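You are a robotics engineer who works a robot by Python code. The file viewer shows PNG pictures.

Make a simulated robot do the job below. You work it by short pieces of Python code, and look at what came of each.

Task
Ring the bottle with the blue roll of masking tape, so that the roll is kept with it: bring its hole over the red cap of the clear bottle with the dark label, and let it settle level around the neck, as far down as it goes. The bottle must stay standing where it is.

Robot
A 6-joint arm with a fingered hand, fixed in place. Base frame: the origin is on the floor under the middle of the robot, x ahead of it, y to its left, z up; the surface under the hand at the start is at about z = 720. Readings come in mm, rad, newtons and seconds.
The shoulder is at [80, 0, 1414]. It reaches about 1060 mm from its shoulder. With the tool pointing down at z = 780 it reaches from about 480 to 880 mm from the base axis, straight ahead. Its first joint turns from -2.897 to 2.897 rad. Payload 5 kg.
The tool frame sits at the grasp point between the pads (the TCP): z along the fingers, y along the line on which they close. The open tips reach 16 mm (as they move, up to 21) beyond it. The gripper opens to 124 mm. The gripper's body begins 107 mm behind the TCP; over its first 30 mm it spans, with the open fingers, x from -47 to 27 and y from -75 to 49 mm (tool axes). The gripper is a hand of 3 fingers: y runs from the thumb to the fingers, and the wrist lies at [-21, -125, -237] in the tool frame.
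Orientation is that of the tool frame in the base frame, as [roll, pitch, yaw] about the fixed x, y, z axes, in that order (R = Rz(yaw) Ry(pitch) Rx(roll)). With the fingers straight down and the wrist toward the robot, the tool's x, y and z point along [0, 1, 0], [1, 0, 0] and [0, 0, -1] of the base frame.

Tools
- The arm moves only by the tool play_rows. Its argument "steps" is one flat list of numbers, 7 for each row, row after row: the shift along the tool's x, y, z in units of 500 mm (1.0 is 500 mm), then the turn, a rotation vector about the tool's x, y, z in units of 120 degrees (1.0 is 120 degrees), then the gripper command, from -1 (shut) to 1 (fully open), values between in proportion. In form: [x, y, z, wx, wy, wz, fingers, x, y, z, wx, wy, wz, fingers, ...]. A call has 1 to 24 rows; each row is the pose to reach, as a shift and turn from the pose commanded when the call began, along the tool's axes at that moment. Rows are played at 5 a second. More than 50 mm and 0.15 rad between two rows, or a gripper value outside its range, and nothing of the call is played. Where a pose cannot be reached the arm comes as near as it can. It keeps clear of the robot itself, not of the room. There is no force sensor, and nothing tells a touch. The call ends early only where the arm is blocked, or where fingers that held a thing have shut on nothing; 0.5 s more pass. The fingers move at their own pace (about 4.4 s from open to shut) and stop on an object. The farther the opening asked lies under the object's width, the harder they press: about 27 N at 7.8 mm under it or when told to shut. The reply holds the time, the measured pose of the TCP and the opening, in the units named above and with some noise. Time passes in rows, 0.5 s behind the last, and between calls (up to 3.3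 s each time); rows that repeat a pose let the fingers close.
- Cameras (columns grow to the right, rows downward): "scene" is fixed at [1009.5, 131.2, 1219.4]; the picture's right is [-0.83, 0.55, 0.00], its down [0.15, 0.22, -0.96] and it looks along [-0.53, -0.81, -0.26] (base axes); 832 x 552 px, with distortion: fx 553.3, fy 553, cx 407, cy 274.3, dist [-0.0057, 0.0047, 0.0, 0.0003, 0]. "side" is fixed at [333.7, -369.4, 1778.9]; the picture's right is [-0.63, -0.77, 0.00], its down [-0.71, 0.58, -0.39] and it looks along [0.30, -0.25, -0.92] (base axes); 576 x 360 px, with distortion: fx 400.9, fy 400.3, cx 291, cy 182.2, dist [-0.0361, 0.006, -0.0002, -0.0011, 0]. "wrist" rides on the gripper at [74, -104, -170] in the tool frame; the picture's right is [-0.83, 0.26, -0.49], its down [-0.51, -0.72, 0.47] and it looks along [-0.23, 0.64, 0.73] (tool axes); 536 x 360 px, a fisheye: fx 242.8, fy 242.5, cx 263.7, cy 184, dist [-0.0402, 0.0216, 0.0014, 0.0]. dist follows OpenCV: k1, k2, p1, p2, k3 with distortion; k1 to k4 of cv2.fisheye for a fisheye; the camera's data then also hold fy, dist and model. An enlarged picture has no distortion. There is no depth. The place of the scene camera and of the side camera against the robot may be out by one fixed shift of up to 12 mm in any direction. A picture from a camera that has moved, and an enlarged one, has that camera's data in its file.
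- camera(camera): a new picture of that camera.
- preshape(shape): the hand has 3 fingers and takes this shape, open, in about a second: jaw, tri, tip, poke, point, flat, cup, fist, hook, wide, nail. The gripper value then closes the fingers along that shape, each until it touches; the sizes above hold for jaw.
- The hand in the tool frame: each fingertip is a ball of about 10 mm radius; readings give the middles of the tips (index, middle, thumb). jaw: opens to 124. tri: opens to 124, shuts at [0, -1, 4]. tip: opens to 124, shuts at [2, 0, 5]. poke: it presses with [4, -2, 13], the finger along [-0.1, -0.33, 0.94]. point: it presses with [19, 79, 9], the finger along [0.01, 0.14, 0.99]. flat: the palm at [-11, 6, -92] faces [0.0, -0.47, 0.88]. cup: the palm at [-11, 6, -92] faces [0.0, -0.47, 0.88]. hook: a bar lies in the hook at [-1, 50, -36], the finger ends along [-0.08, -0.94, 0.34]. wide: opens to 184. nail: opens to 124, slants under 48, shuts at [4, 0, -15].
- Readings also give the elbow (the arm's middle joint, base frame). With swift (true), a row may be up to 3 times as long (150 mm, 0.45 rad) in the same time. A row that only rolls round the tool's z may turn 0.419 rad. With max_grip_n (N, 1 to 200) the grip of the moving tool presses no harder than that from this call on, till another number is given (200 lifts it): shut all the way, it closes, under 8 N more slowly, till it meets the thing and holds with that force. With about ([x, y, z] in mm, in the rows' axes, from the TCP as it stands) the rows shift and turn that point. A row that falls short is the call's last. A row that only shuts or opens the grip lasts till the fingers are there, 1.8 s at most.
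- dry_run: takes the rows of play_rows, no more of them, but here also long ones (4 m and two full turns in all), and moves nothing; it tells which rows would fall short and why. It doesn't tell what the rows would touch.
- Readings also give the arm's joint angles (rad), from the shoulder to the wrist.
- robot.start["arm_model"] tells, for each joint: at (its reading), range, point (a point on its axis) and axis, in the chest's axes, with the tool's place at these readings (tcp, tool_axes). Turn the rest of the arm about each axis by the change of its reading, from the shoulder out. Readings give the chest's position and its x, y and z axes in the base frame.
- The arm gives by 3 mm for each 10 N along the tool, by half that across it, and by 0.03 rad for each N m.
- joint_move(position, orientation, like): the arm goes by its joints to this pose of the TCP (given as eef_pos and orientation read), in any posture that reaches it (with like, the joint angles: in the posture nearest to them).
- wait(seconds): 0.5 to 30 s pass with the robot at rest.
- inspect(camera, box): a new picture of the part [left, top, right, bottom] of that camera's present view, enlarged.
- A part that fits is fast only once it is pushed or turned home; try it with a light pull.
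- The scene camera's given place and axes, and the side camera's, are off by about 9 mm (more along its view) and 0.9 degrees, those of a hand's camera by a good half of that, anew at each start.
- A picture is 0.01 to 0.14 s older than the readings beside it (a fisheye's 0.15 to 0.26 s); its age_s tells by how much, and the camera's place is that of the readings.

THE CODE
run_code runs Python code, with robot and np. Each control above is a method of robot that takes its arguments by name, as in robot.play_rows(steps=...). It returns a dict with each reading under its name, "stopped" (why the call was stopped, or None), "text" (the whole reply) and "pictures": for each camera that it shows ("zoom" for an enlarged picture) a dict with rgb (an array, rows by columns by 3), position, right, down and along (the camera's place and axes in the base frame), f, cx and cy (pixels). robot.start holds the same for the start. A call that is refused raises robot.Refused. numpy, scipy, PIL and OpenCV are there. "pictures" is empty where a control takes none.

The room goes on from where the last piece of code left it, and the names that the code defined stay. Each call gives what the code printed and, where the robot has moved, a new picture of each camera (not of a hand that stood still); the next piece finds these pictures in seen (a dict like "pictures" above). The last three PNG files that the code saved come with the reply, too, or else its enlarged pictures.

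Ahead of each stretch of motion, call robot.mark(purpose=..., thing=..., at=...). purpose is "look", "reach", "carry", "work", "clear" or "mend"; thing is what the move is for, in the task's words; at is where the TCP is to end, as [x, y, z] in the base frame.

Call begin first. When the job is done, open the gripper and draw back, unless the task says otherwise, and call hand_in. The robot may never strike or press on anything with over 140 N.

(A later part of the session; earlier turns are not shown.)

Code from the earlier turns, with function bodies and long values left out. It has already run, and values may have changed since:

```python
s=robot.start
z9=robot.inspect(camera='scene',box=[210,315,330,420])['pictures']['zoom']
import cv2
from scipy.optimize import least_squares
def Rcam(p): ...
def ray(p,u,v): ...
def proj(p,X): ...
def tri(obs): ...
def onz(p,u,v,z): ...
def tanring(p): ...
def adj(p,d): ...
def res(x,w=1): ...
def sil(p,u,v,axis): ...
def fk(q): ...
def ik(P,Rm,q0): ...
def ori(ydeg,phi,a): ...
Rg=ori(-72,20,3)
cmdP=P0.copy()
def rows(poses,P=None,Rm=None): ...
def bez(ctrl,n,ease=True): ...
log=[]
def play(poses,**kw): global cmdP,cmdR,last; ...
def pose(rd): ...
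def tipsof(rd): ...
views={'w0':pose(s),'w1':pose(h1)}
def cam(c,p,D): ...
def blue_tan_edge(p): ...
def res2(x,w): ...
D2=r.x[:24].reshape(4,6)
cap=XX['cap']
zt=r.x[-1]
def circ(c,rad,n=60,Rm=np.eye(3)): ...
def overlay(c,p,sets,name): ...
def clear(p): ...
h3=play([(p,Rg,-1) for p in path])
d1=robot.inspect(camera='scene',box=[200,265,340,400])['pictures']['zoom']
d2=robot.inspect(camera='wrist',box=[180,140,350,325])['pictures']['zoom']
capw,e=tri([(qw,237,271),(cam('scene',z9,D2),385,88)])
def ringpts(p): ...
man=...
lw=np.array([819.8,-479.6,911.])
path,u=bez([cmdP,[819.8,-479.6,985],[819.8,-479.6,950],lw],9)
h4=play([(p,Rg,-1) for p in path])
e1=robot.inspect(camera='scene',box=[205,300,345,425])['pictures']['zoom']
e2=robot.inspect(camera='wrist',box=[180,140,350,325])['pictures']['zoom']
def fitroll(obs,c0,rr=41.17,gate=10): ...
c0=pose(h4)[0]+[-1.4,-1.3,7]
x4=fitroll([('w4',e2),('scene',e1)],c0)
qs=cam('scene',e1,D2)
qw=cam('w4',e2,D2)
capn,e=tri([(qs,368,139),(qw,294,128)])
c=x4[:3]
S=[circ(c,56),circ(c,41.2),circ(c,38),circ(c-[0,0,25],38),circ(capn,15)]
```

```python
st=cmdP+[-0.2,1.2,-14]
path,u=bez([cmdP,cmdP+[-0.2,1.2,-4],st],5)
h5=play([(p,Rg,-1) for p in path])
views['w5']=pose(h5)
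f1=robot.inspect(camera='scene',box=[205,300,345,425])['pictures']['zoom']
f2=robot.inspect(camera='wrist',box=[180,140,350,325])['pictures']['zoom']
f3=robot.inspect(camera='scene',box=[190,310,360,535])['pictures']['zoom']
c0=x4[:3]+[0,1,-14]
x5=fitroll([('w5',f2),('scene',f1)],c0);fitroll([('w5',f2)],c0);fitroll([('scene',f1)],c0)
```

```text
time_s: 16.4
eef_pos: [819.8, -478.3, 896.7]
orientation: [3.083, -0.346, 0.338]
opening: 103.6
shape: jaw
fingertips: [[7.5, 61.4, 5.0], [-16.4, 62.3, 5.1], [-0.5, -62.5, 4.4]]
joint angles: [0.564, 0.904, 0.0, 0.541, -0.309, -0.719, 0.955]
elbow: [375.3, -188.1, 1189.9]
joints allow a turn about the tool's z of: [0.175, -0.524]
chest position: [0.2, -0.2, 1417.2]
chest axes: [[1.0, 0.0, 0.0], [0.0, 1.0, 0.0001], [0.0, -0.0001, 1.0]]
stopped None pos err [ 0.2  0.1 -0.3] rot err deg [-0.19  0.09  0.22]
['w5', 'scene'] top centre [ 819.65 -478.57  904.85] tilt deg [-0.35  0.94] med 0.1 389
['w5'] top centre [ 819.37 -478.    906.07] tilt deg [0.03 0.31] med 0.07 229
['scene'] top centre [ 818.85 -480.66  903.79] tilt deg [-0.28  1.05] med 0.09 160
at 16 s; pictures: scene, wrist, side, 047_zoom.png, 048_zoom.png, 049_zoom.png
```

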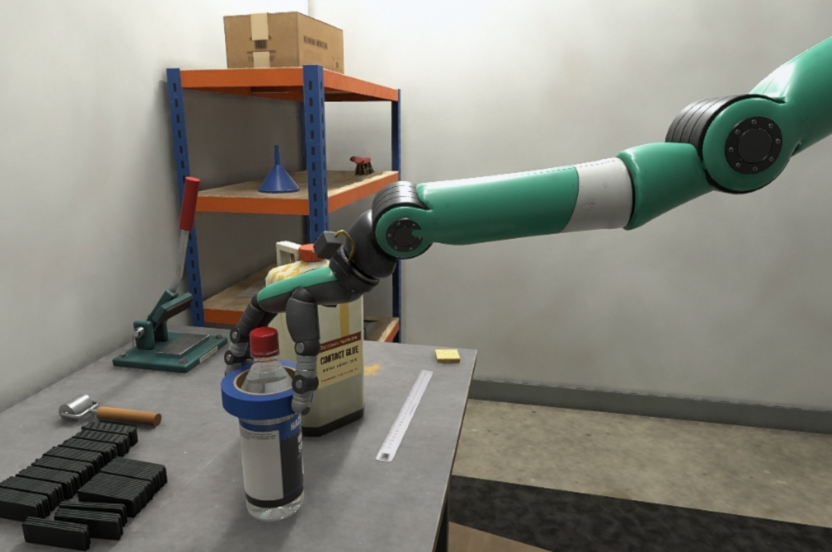

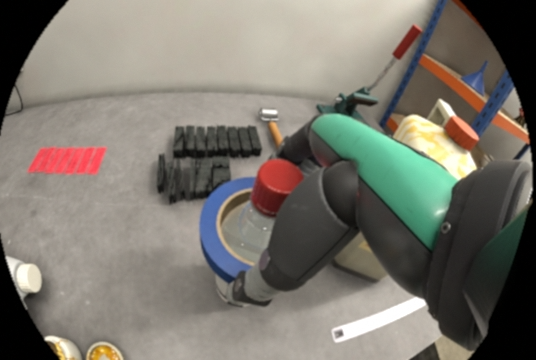

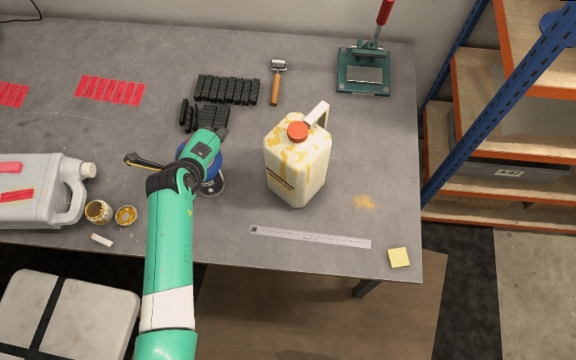

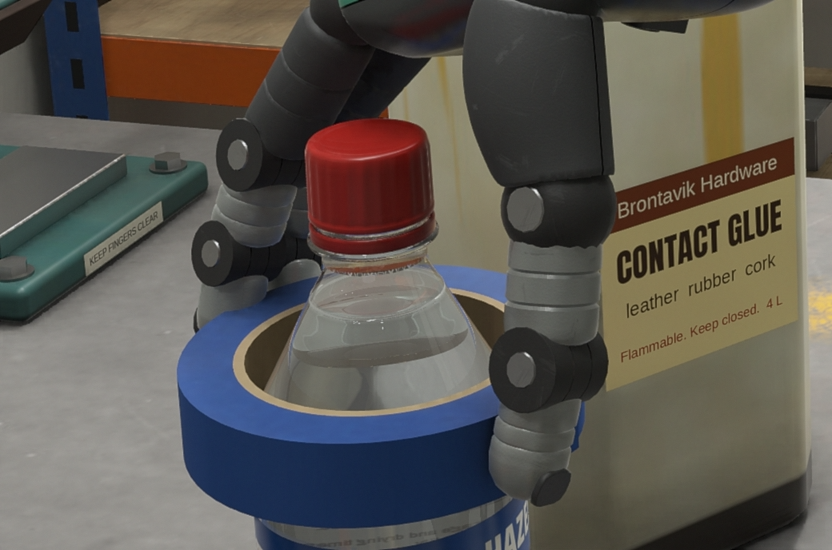

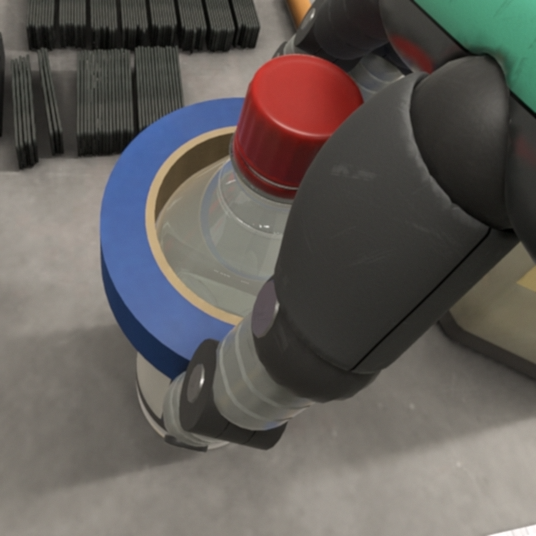

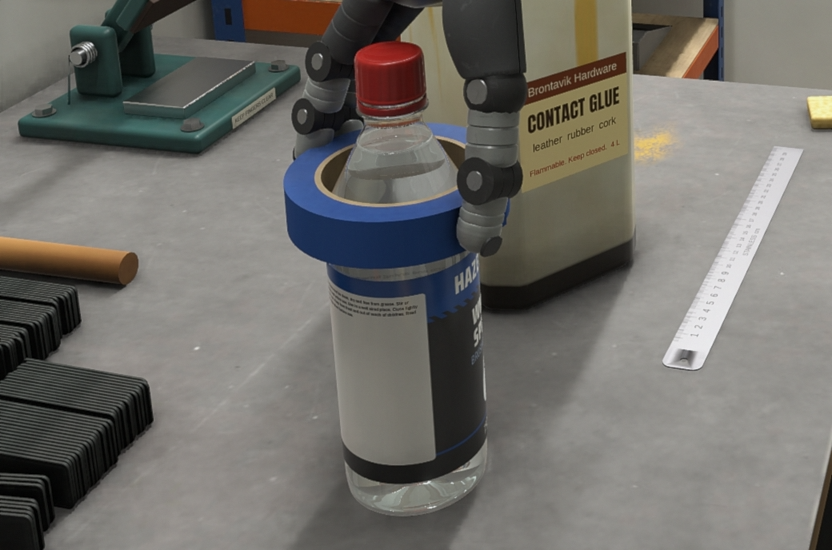

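```python
robot.mark(purpose='clear',thing='blue roll of masking tape',at=[740,-420,1090])
h6=play([(cmdP.copy(),Rg,1)])
views['w6']=pose(h6)
g1=robot.inspect(camera='scene',box=[205,300,345,425])['pictures']['zoom']
g2=robot.inspect(camera='wrist',box=[180,140,350,325])['pictures']['zoom']
g3=robot.inspect(camera='scene',box=[190,310,360,535])['pictures']['zoom']
try:
    x6=fitroll([('w6',g2),('scene',g1)],x5[:3]-[0,0,2],gate=20)
except Exception as ex: print(ex)
```

```text
time_s: 17.9
eef_pos: [819.8, -477.8, 896.3]
orientation: [3.085, -0.348, 0.336]
opening: 115.7
shape: jaw
fingertips: [[8.5, 70.7, 3.5], [-16.2, 71.6, 4.4], [0.1, -72.2, 1.8]]
joint angles: [0.564, 0.904, 0.0, 0.541, -0.305, -0.719, 0.953]
elbow: [375.3, -188.4, 1187.3]
joints allow a turn about the tool's z of: [0.175, -0.524]
chest position: [0.3, -0.2, 1417.2]
chest axes: [[1.0, 0.0, 0.0], [0.0, 1.0, 0.0001], [0.0, -0.0001, 1.0]]
stopped None pos err [ 0.2  0.6 -0.7] rot err deg [-0.06  0.02  0.14]
list index out of range
at 18 s; pictures: scene, wrist, side, 052_zoom.png, 053_zoom.png, 054_zoom.png
```

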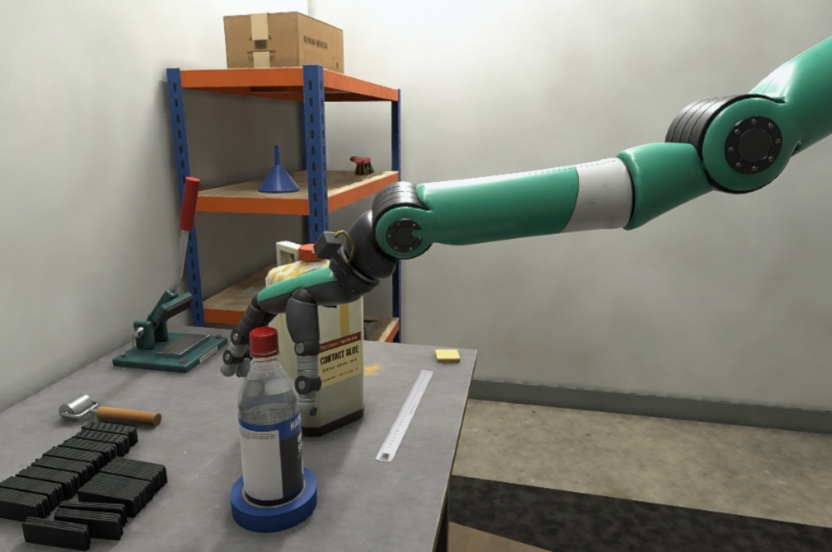

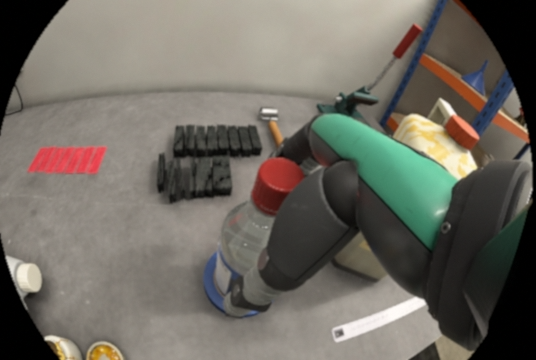

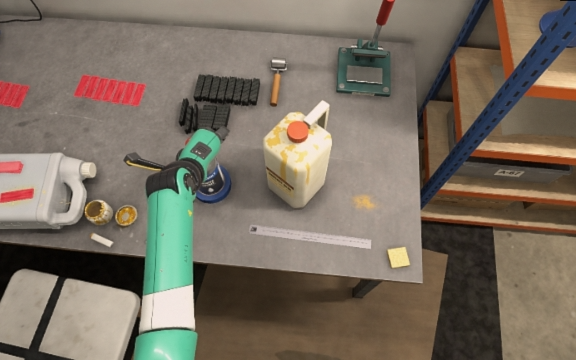

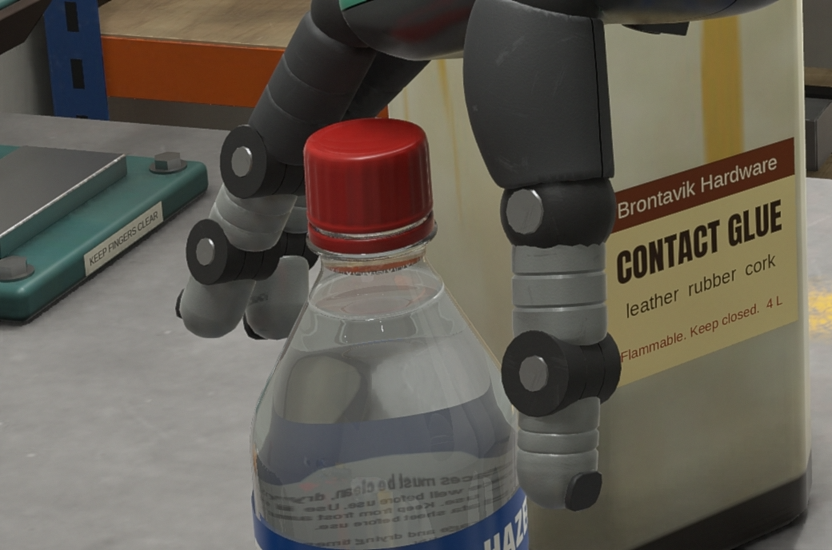

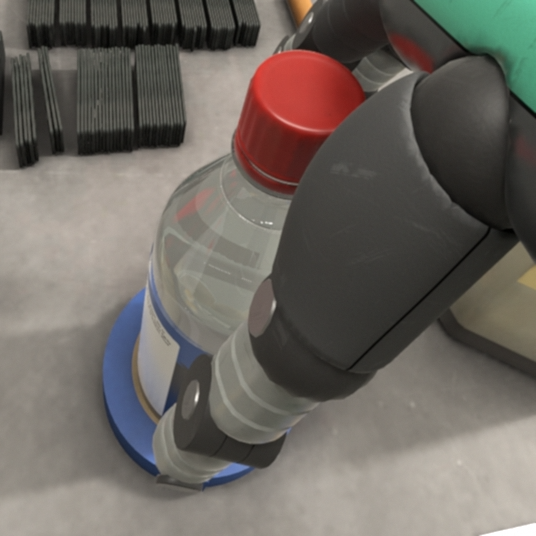

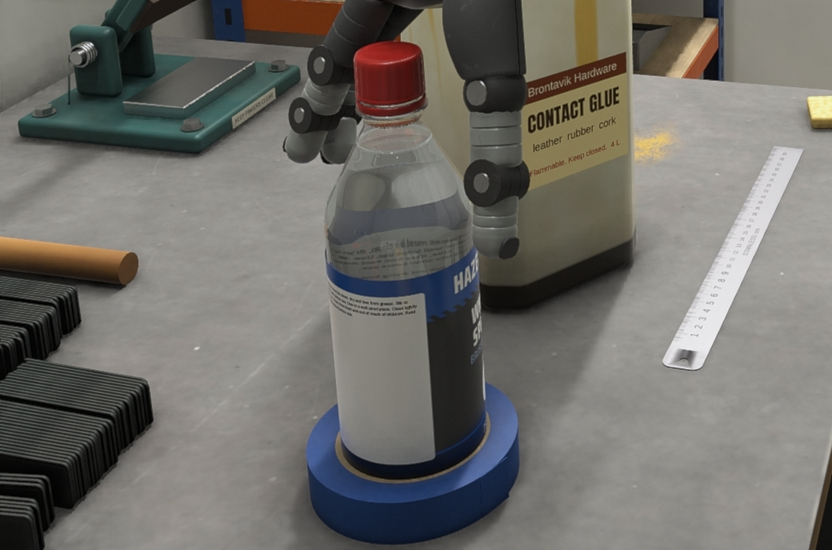

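```python
end=np.array([740,-420,1090.])
path,u=bez([cmdP,cmdP+[0,0,100],cmdP+[-10,8,160],end],12)
print(path)
h7=play([(p,Rg,1) for p in path])
views['w7']=pose(h7)
k1=robot.inspect(camera='scene',box=[190,310,360,545])['pictures']['zoom']
k2=robot.inspect(camera='side',box=[155,130,265,212])['pictures']['zoom']
k3=robot.inspect(camera='scene',box=[215,455,335,540])['pictures']['zoom']
```

```text
[[ 819.59 -478.39  901.63]
 [ 819.48 -478.31  914.42]
 [ 818.99 -477.93  933.74]
 [ 817.57 -476.84  957.9 ]
 [ 814.28 -474.34  985.07]
 [ 807.77 -469.49 1013.01]
 [ 796.92 -461.47 1038.76]
 [ 782.34 -450.78 1059.39]
 [ 766.68 -439.37 1073.89]
 [ 752.96 -429.4  1083.14]
 [ 743.49 -422.52 1088.3 ]
 [ 740.   -420.   1090.  ]]
time_s: 22.9
eef_pos: [741.4, -417.2, 1089.3]
orientation: [3.084, -0.346, 0.338]
opening: 115.7
shape: jaw
fingertips: [[8.5, 70.7, 3.5], [-16.2, 71.6, 4.4], [0.1, -72.2, 1.8]]
joint angles: [0.548, 0.674, 0.0, 1.518, -0.213, -1.447, 0.759]
elbow: [327.3, -150.0, 1113.9]
joints allow a turn about the tool's z of: [1.571, -2.269]
chest position: [0.2, -0.1, 1417.2]
chest axes: [[1.0, 0.0, 0.0], [0.0, 1.0, 0.0], [0.0, 0.0, 1.0]]
stopped None pos err [ 1.4  2.8 -0.7] rot err deg [-0.14  0.11  0.24]
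at 23 s; pictures: scene, wrist, side, 057_zoom.png, 058_zoom.png, 059_zoom.png
```

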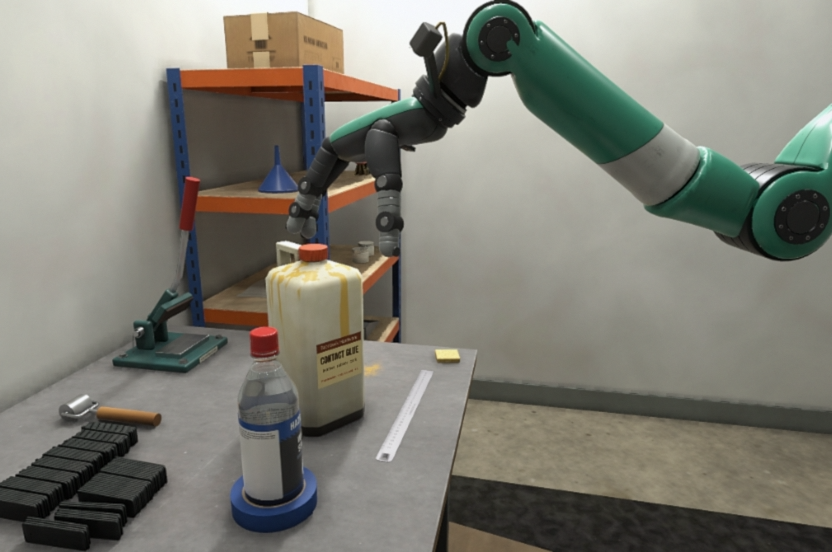

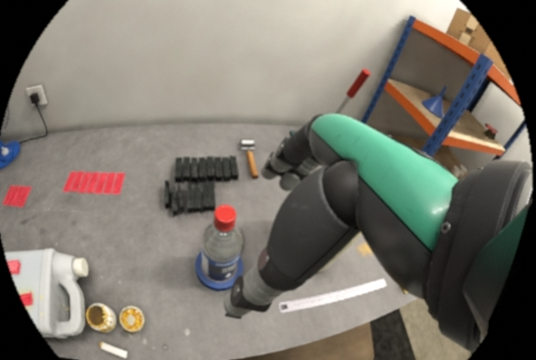

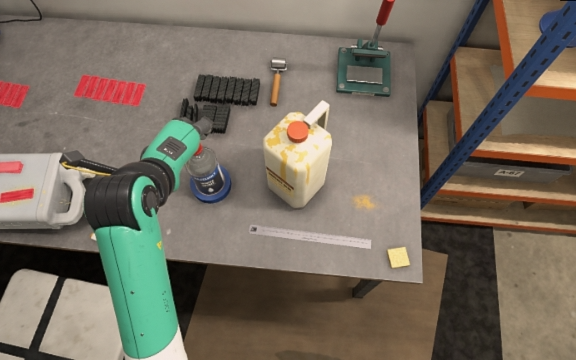

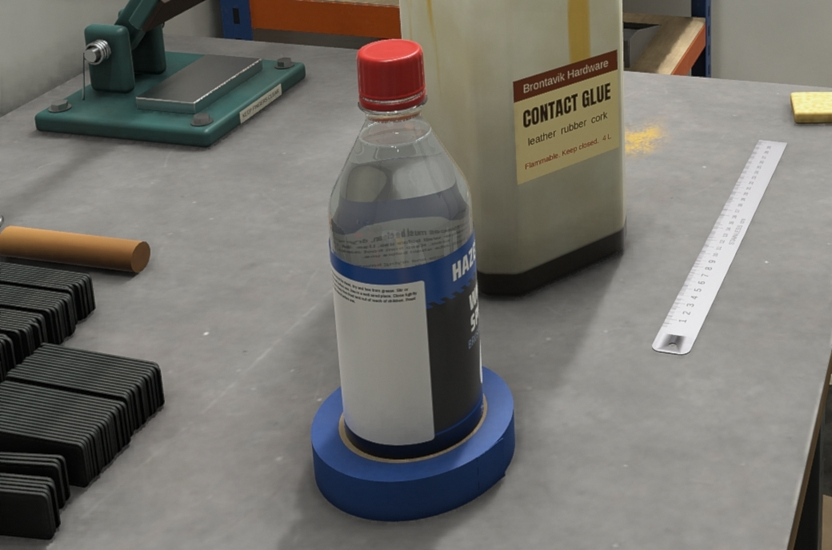

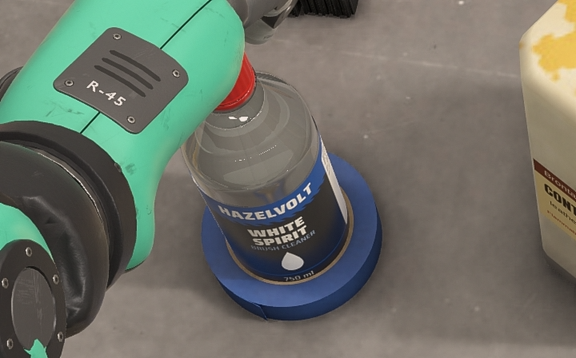

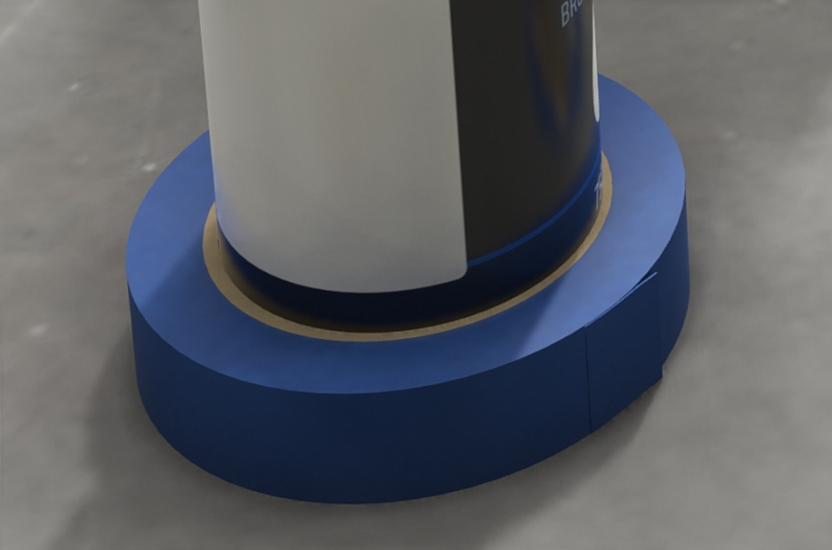

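```python
qs=cam('scene',k3,D2)
edge=[(127,270),(150,192),(205,133),(600,73),(665,125),(686,185),(330,393),(200,363),(480,373)]
Pp=np.array([onz(qs,u,v,zt+25)[:2] for u,v in edge])
rr_=least_squares(lambda x:np.linalg.norm(Pp-x[:2],axis=1)-x[2],[820,-480,56]);print('roll centre,radius if flat on table',rr_.x,rr_.fun)
c=np.r_[rr_.x[:2],zt+25];S=[circ(c,56),circ(c-[0,0,25],56)]
overlay('scene',k3,S,'o1.png');overlay('side',k2,S,'o2.png')
k4=robot.inspect(camera='scene',box=[210,315,330,420])['pictures']['zoom']
def redc(p):
    im=p['rgb'].astype(float);m=(im[...,0]>2*im[...,1]+10);m[:,520:]=0;m[:,:290]=0;m[230:]=0;m[:85,:315]=0;m[:58]=0
    v,u=np.nonzero(m[90:]);return u.mean(),v.mean()+90
print('cap px before/after',redc(z9),redc(k4),'mm per px',670/k4['f'])
```

```text
roll centre,radius if flat on table [ 819.76 -481.26   55.79] [ 0.15 -0.21  0.01  0.26 -0.31  0.1  -0.05  0.06 -0.  ]
cap px before/after (np.float64(385.66081375635747), np.float64(151.05564301283604)) (np.float64(384.1847621362173), np.float64(150.86754966887418)) mm per px 0.2315774920503249
at 25 s; pictures: o1.png, o2.png
```

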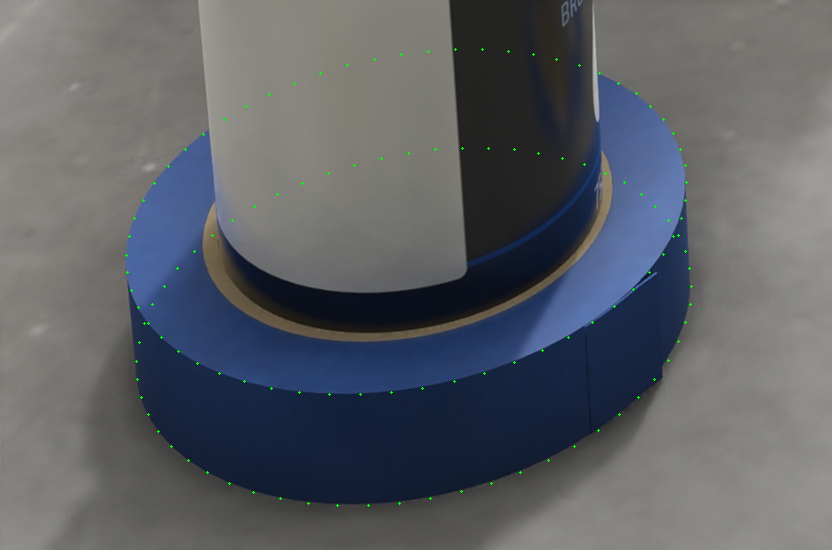

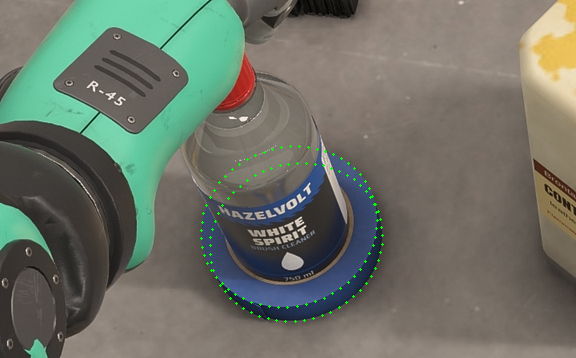

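Request:
hand_in()

```text
Handed in.
```

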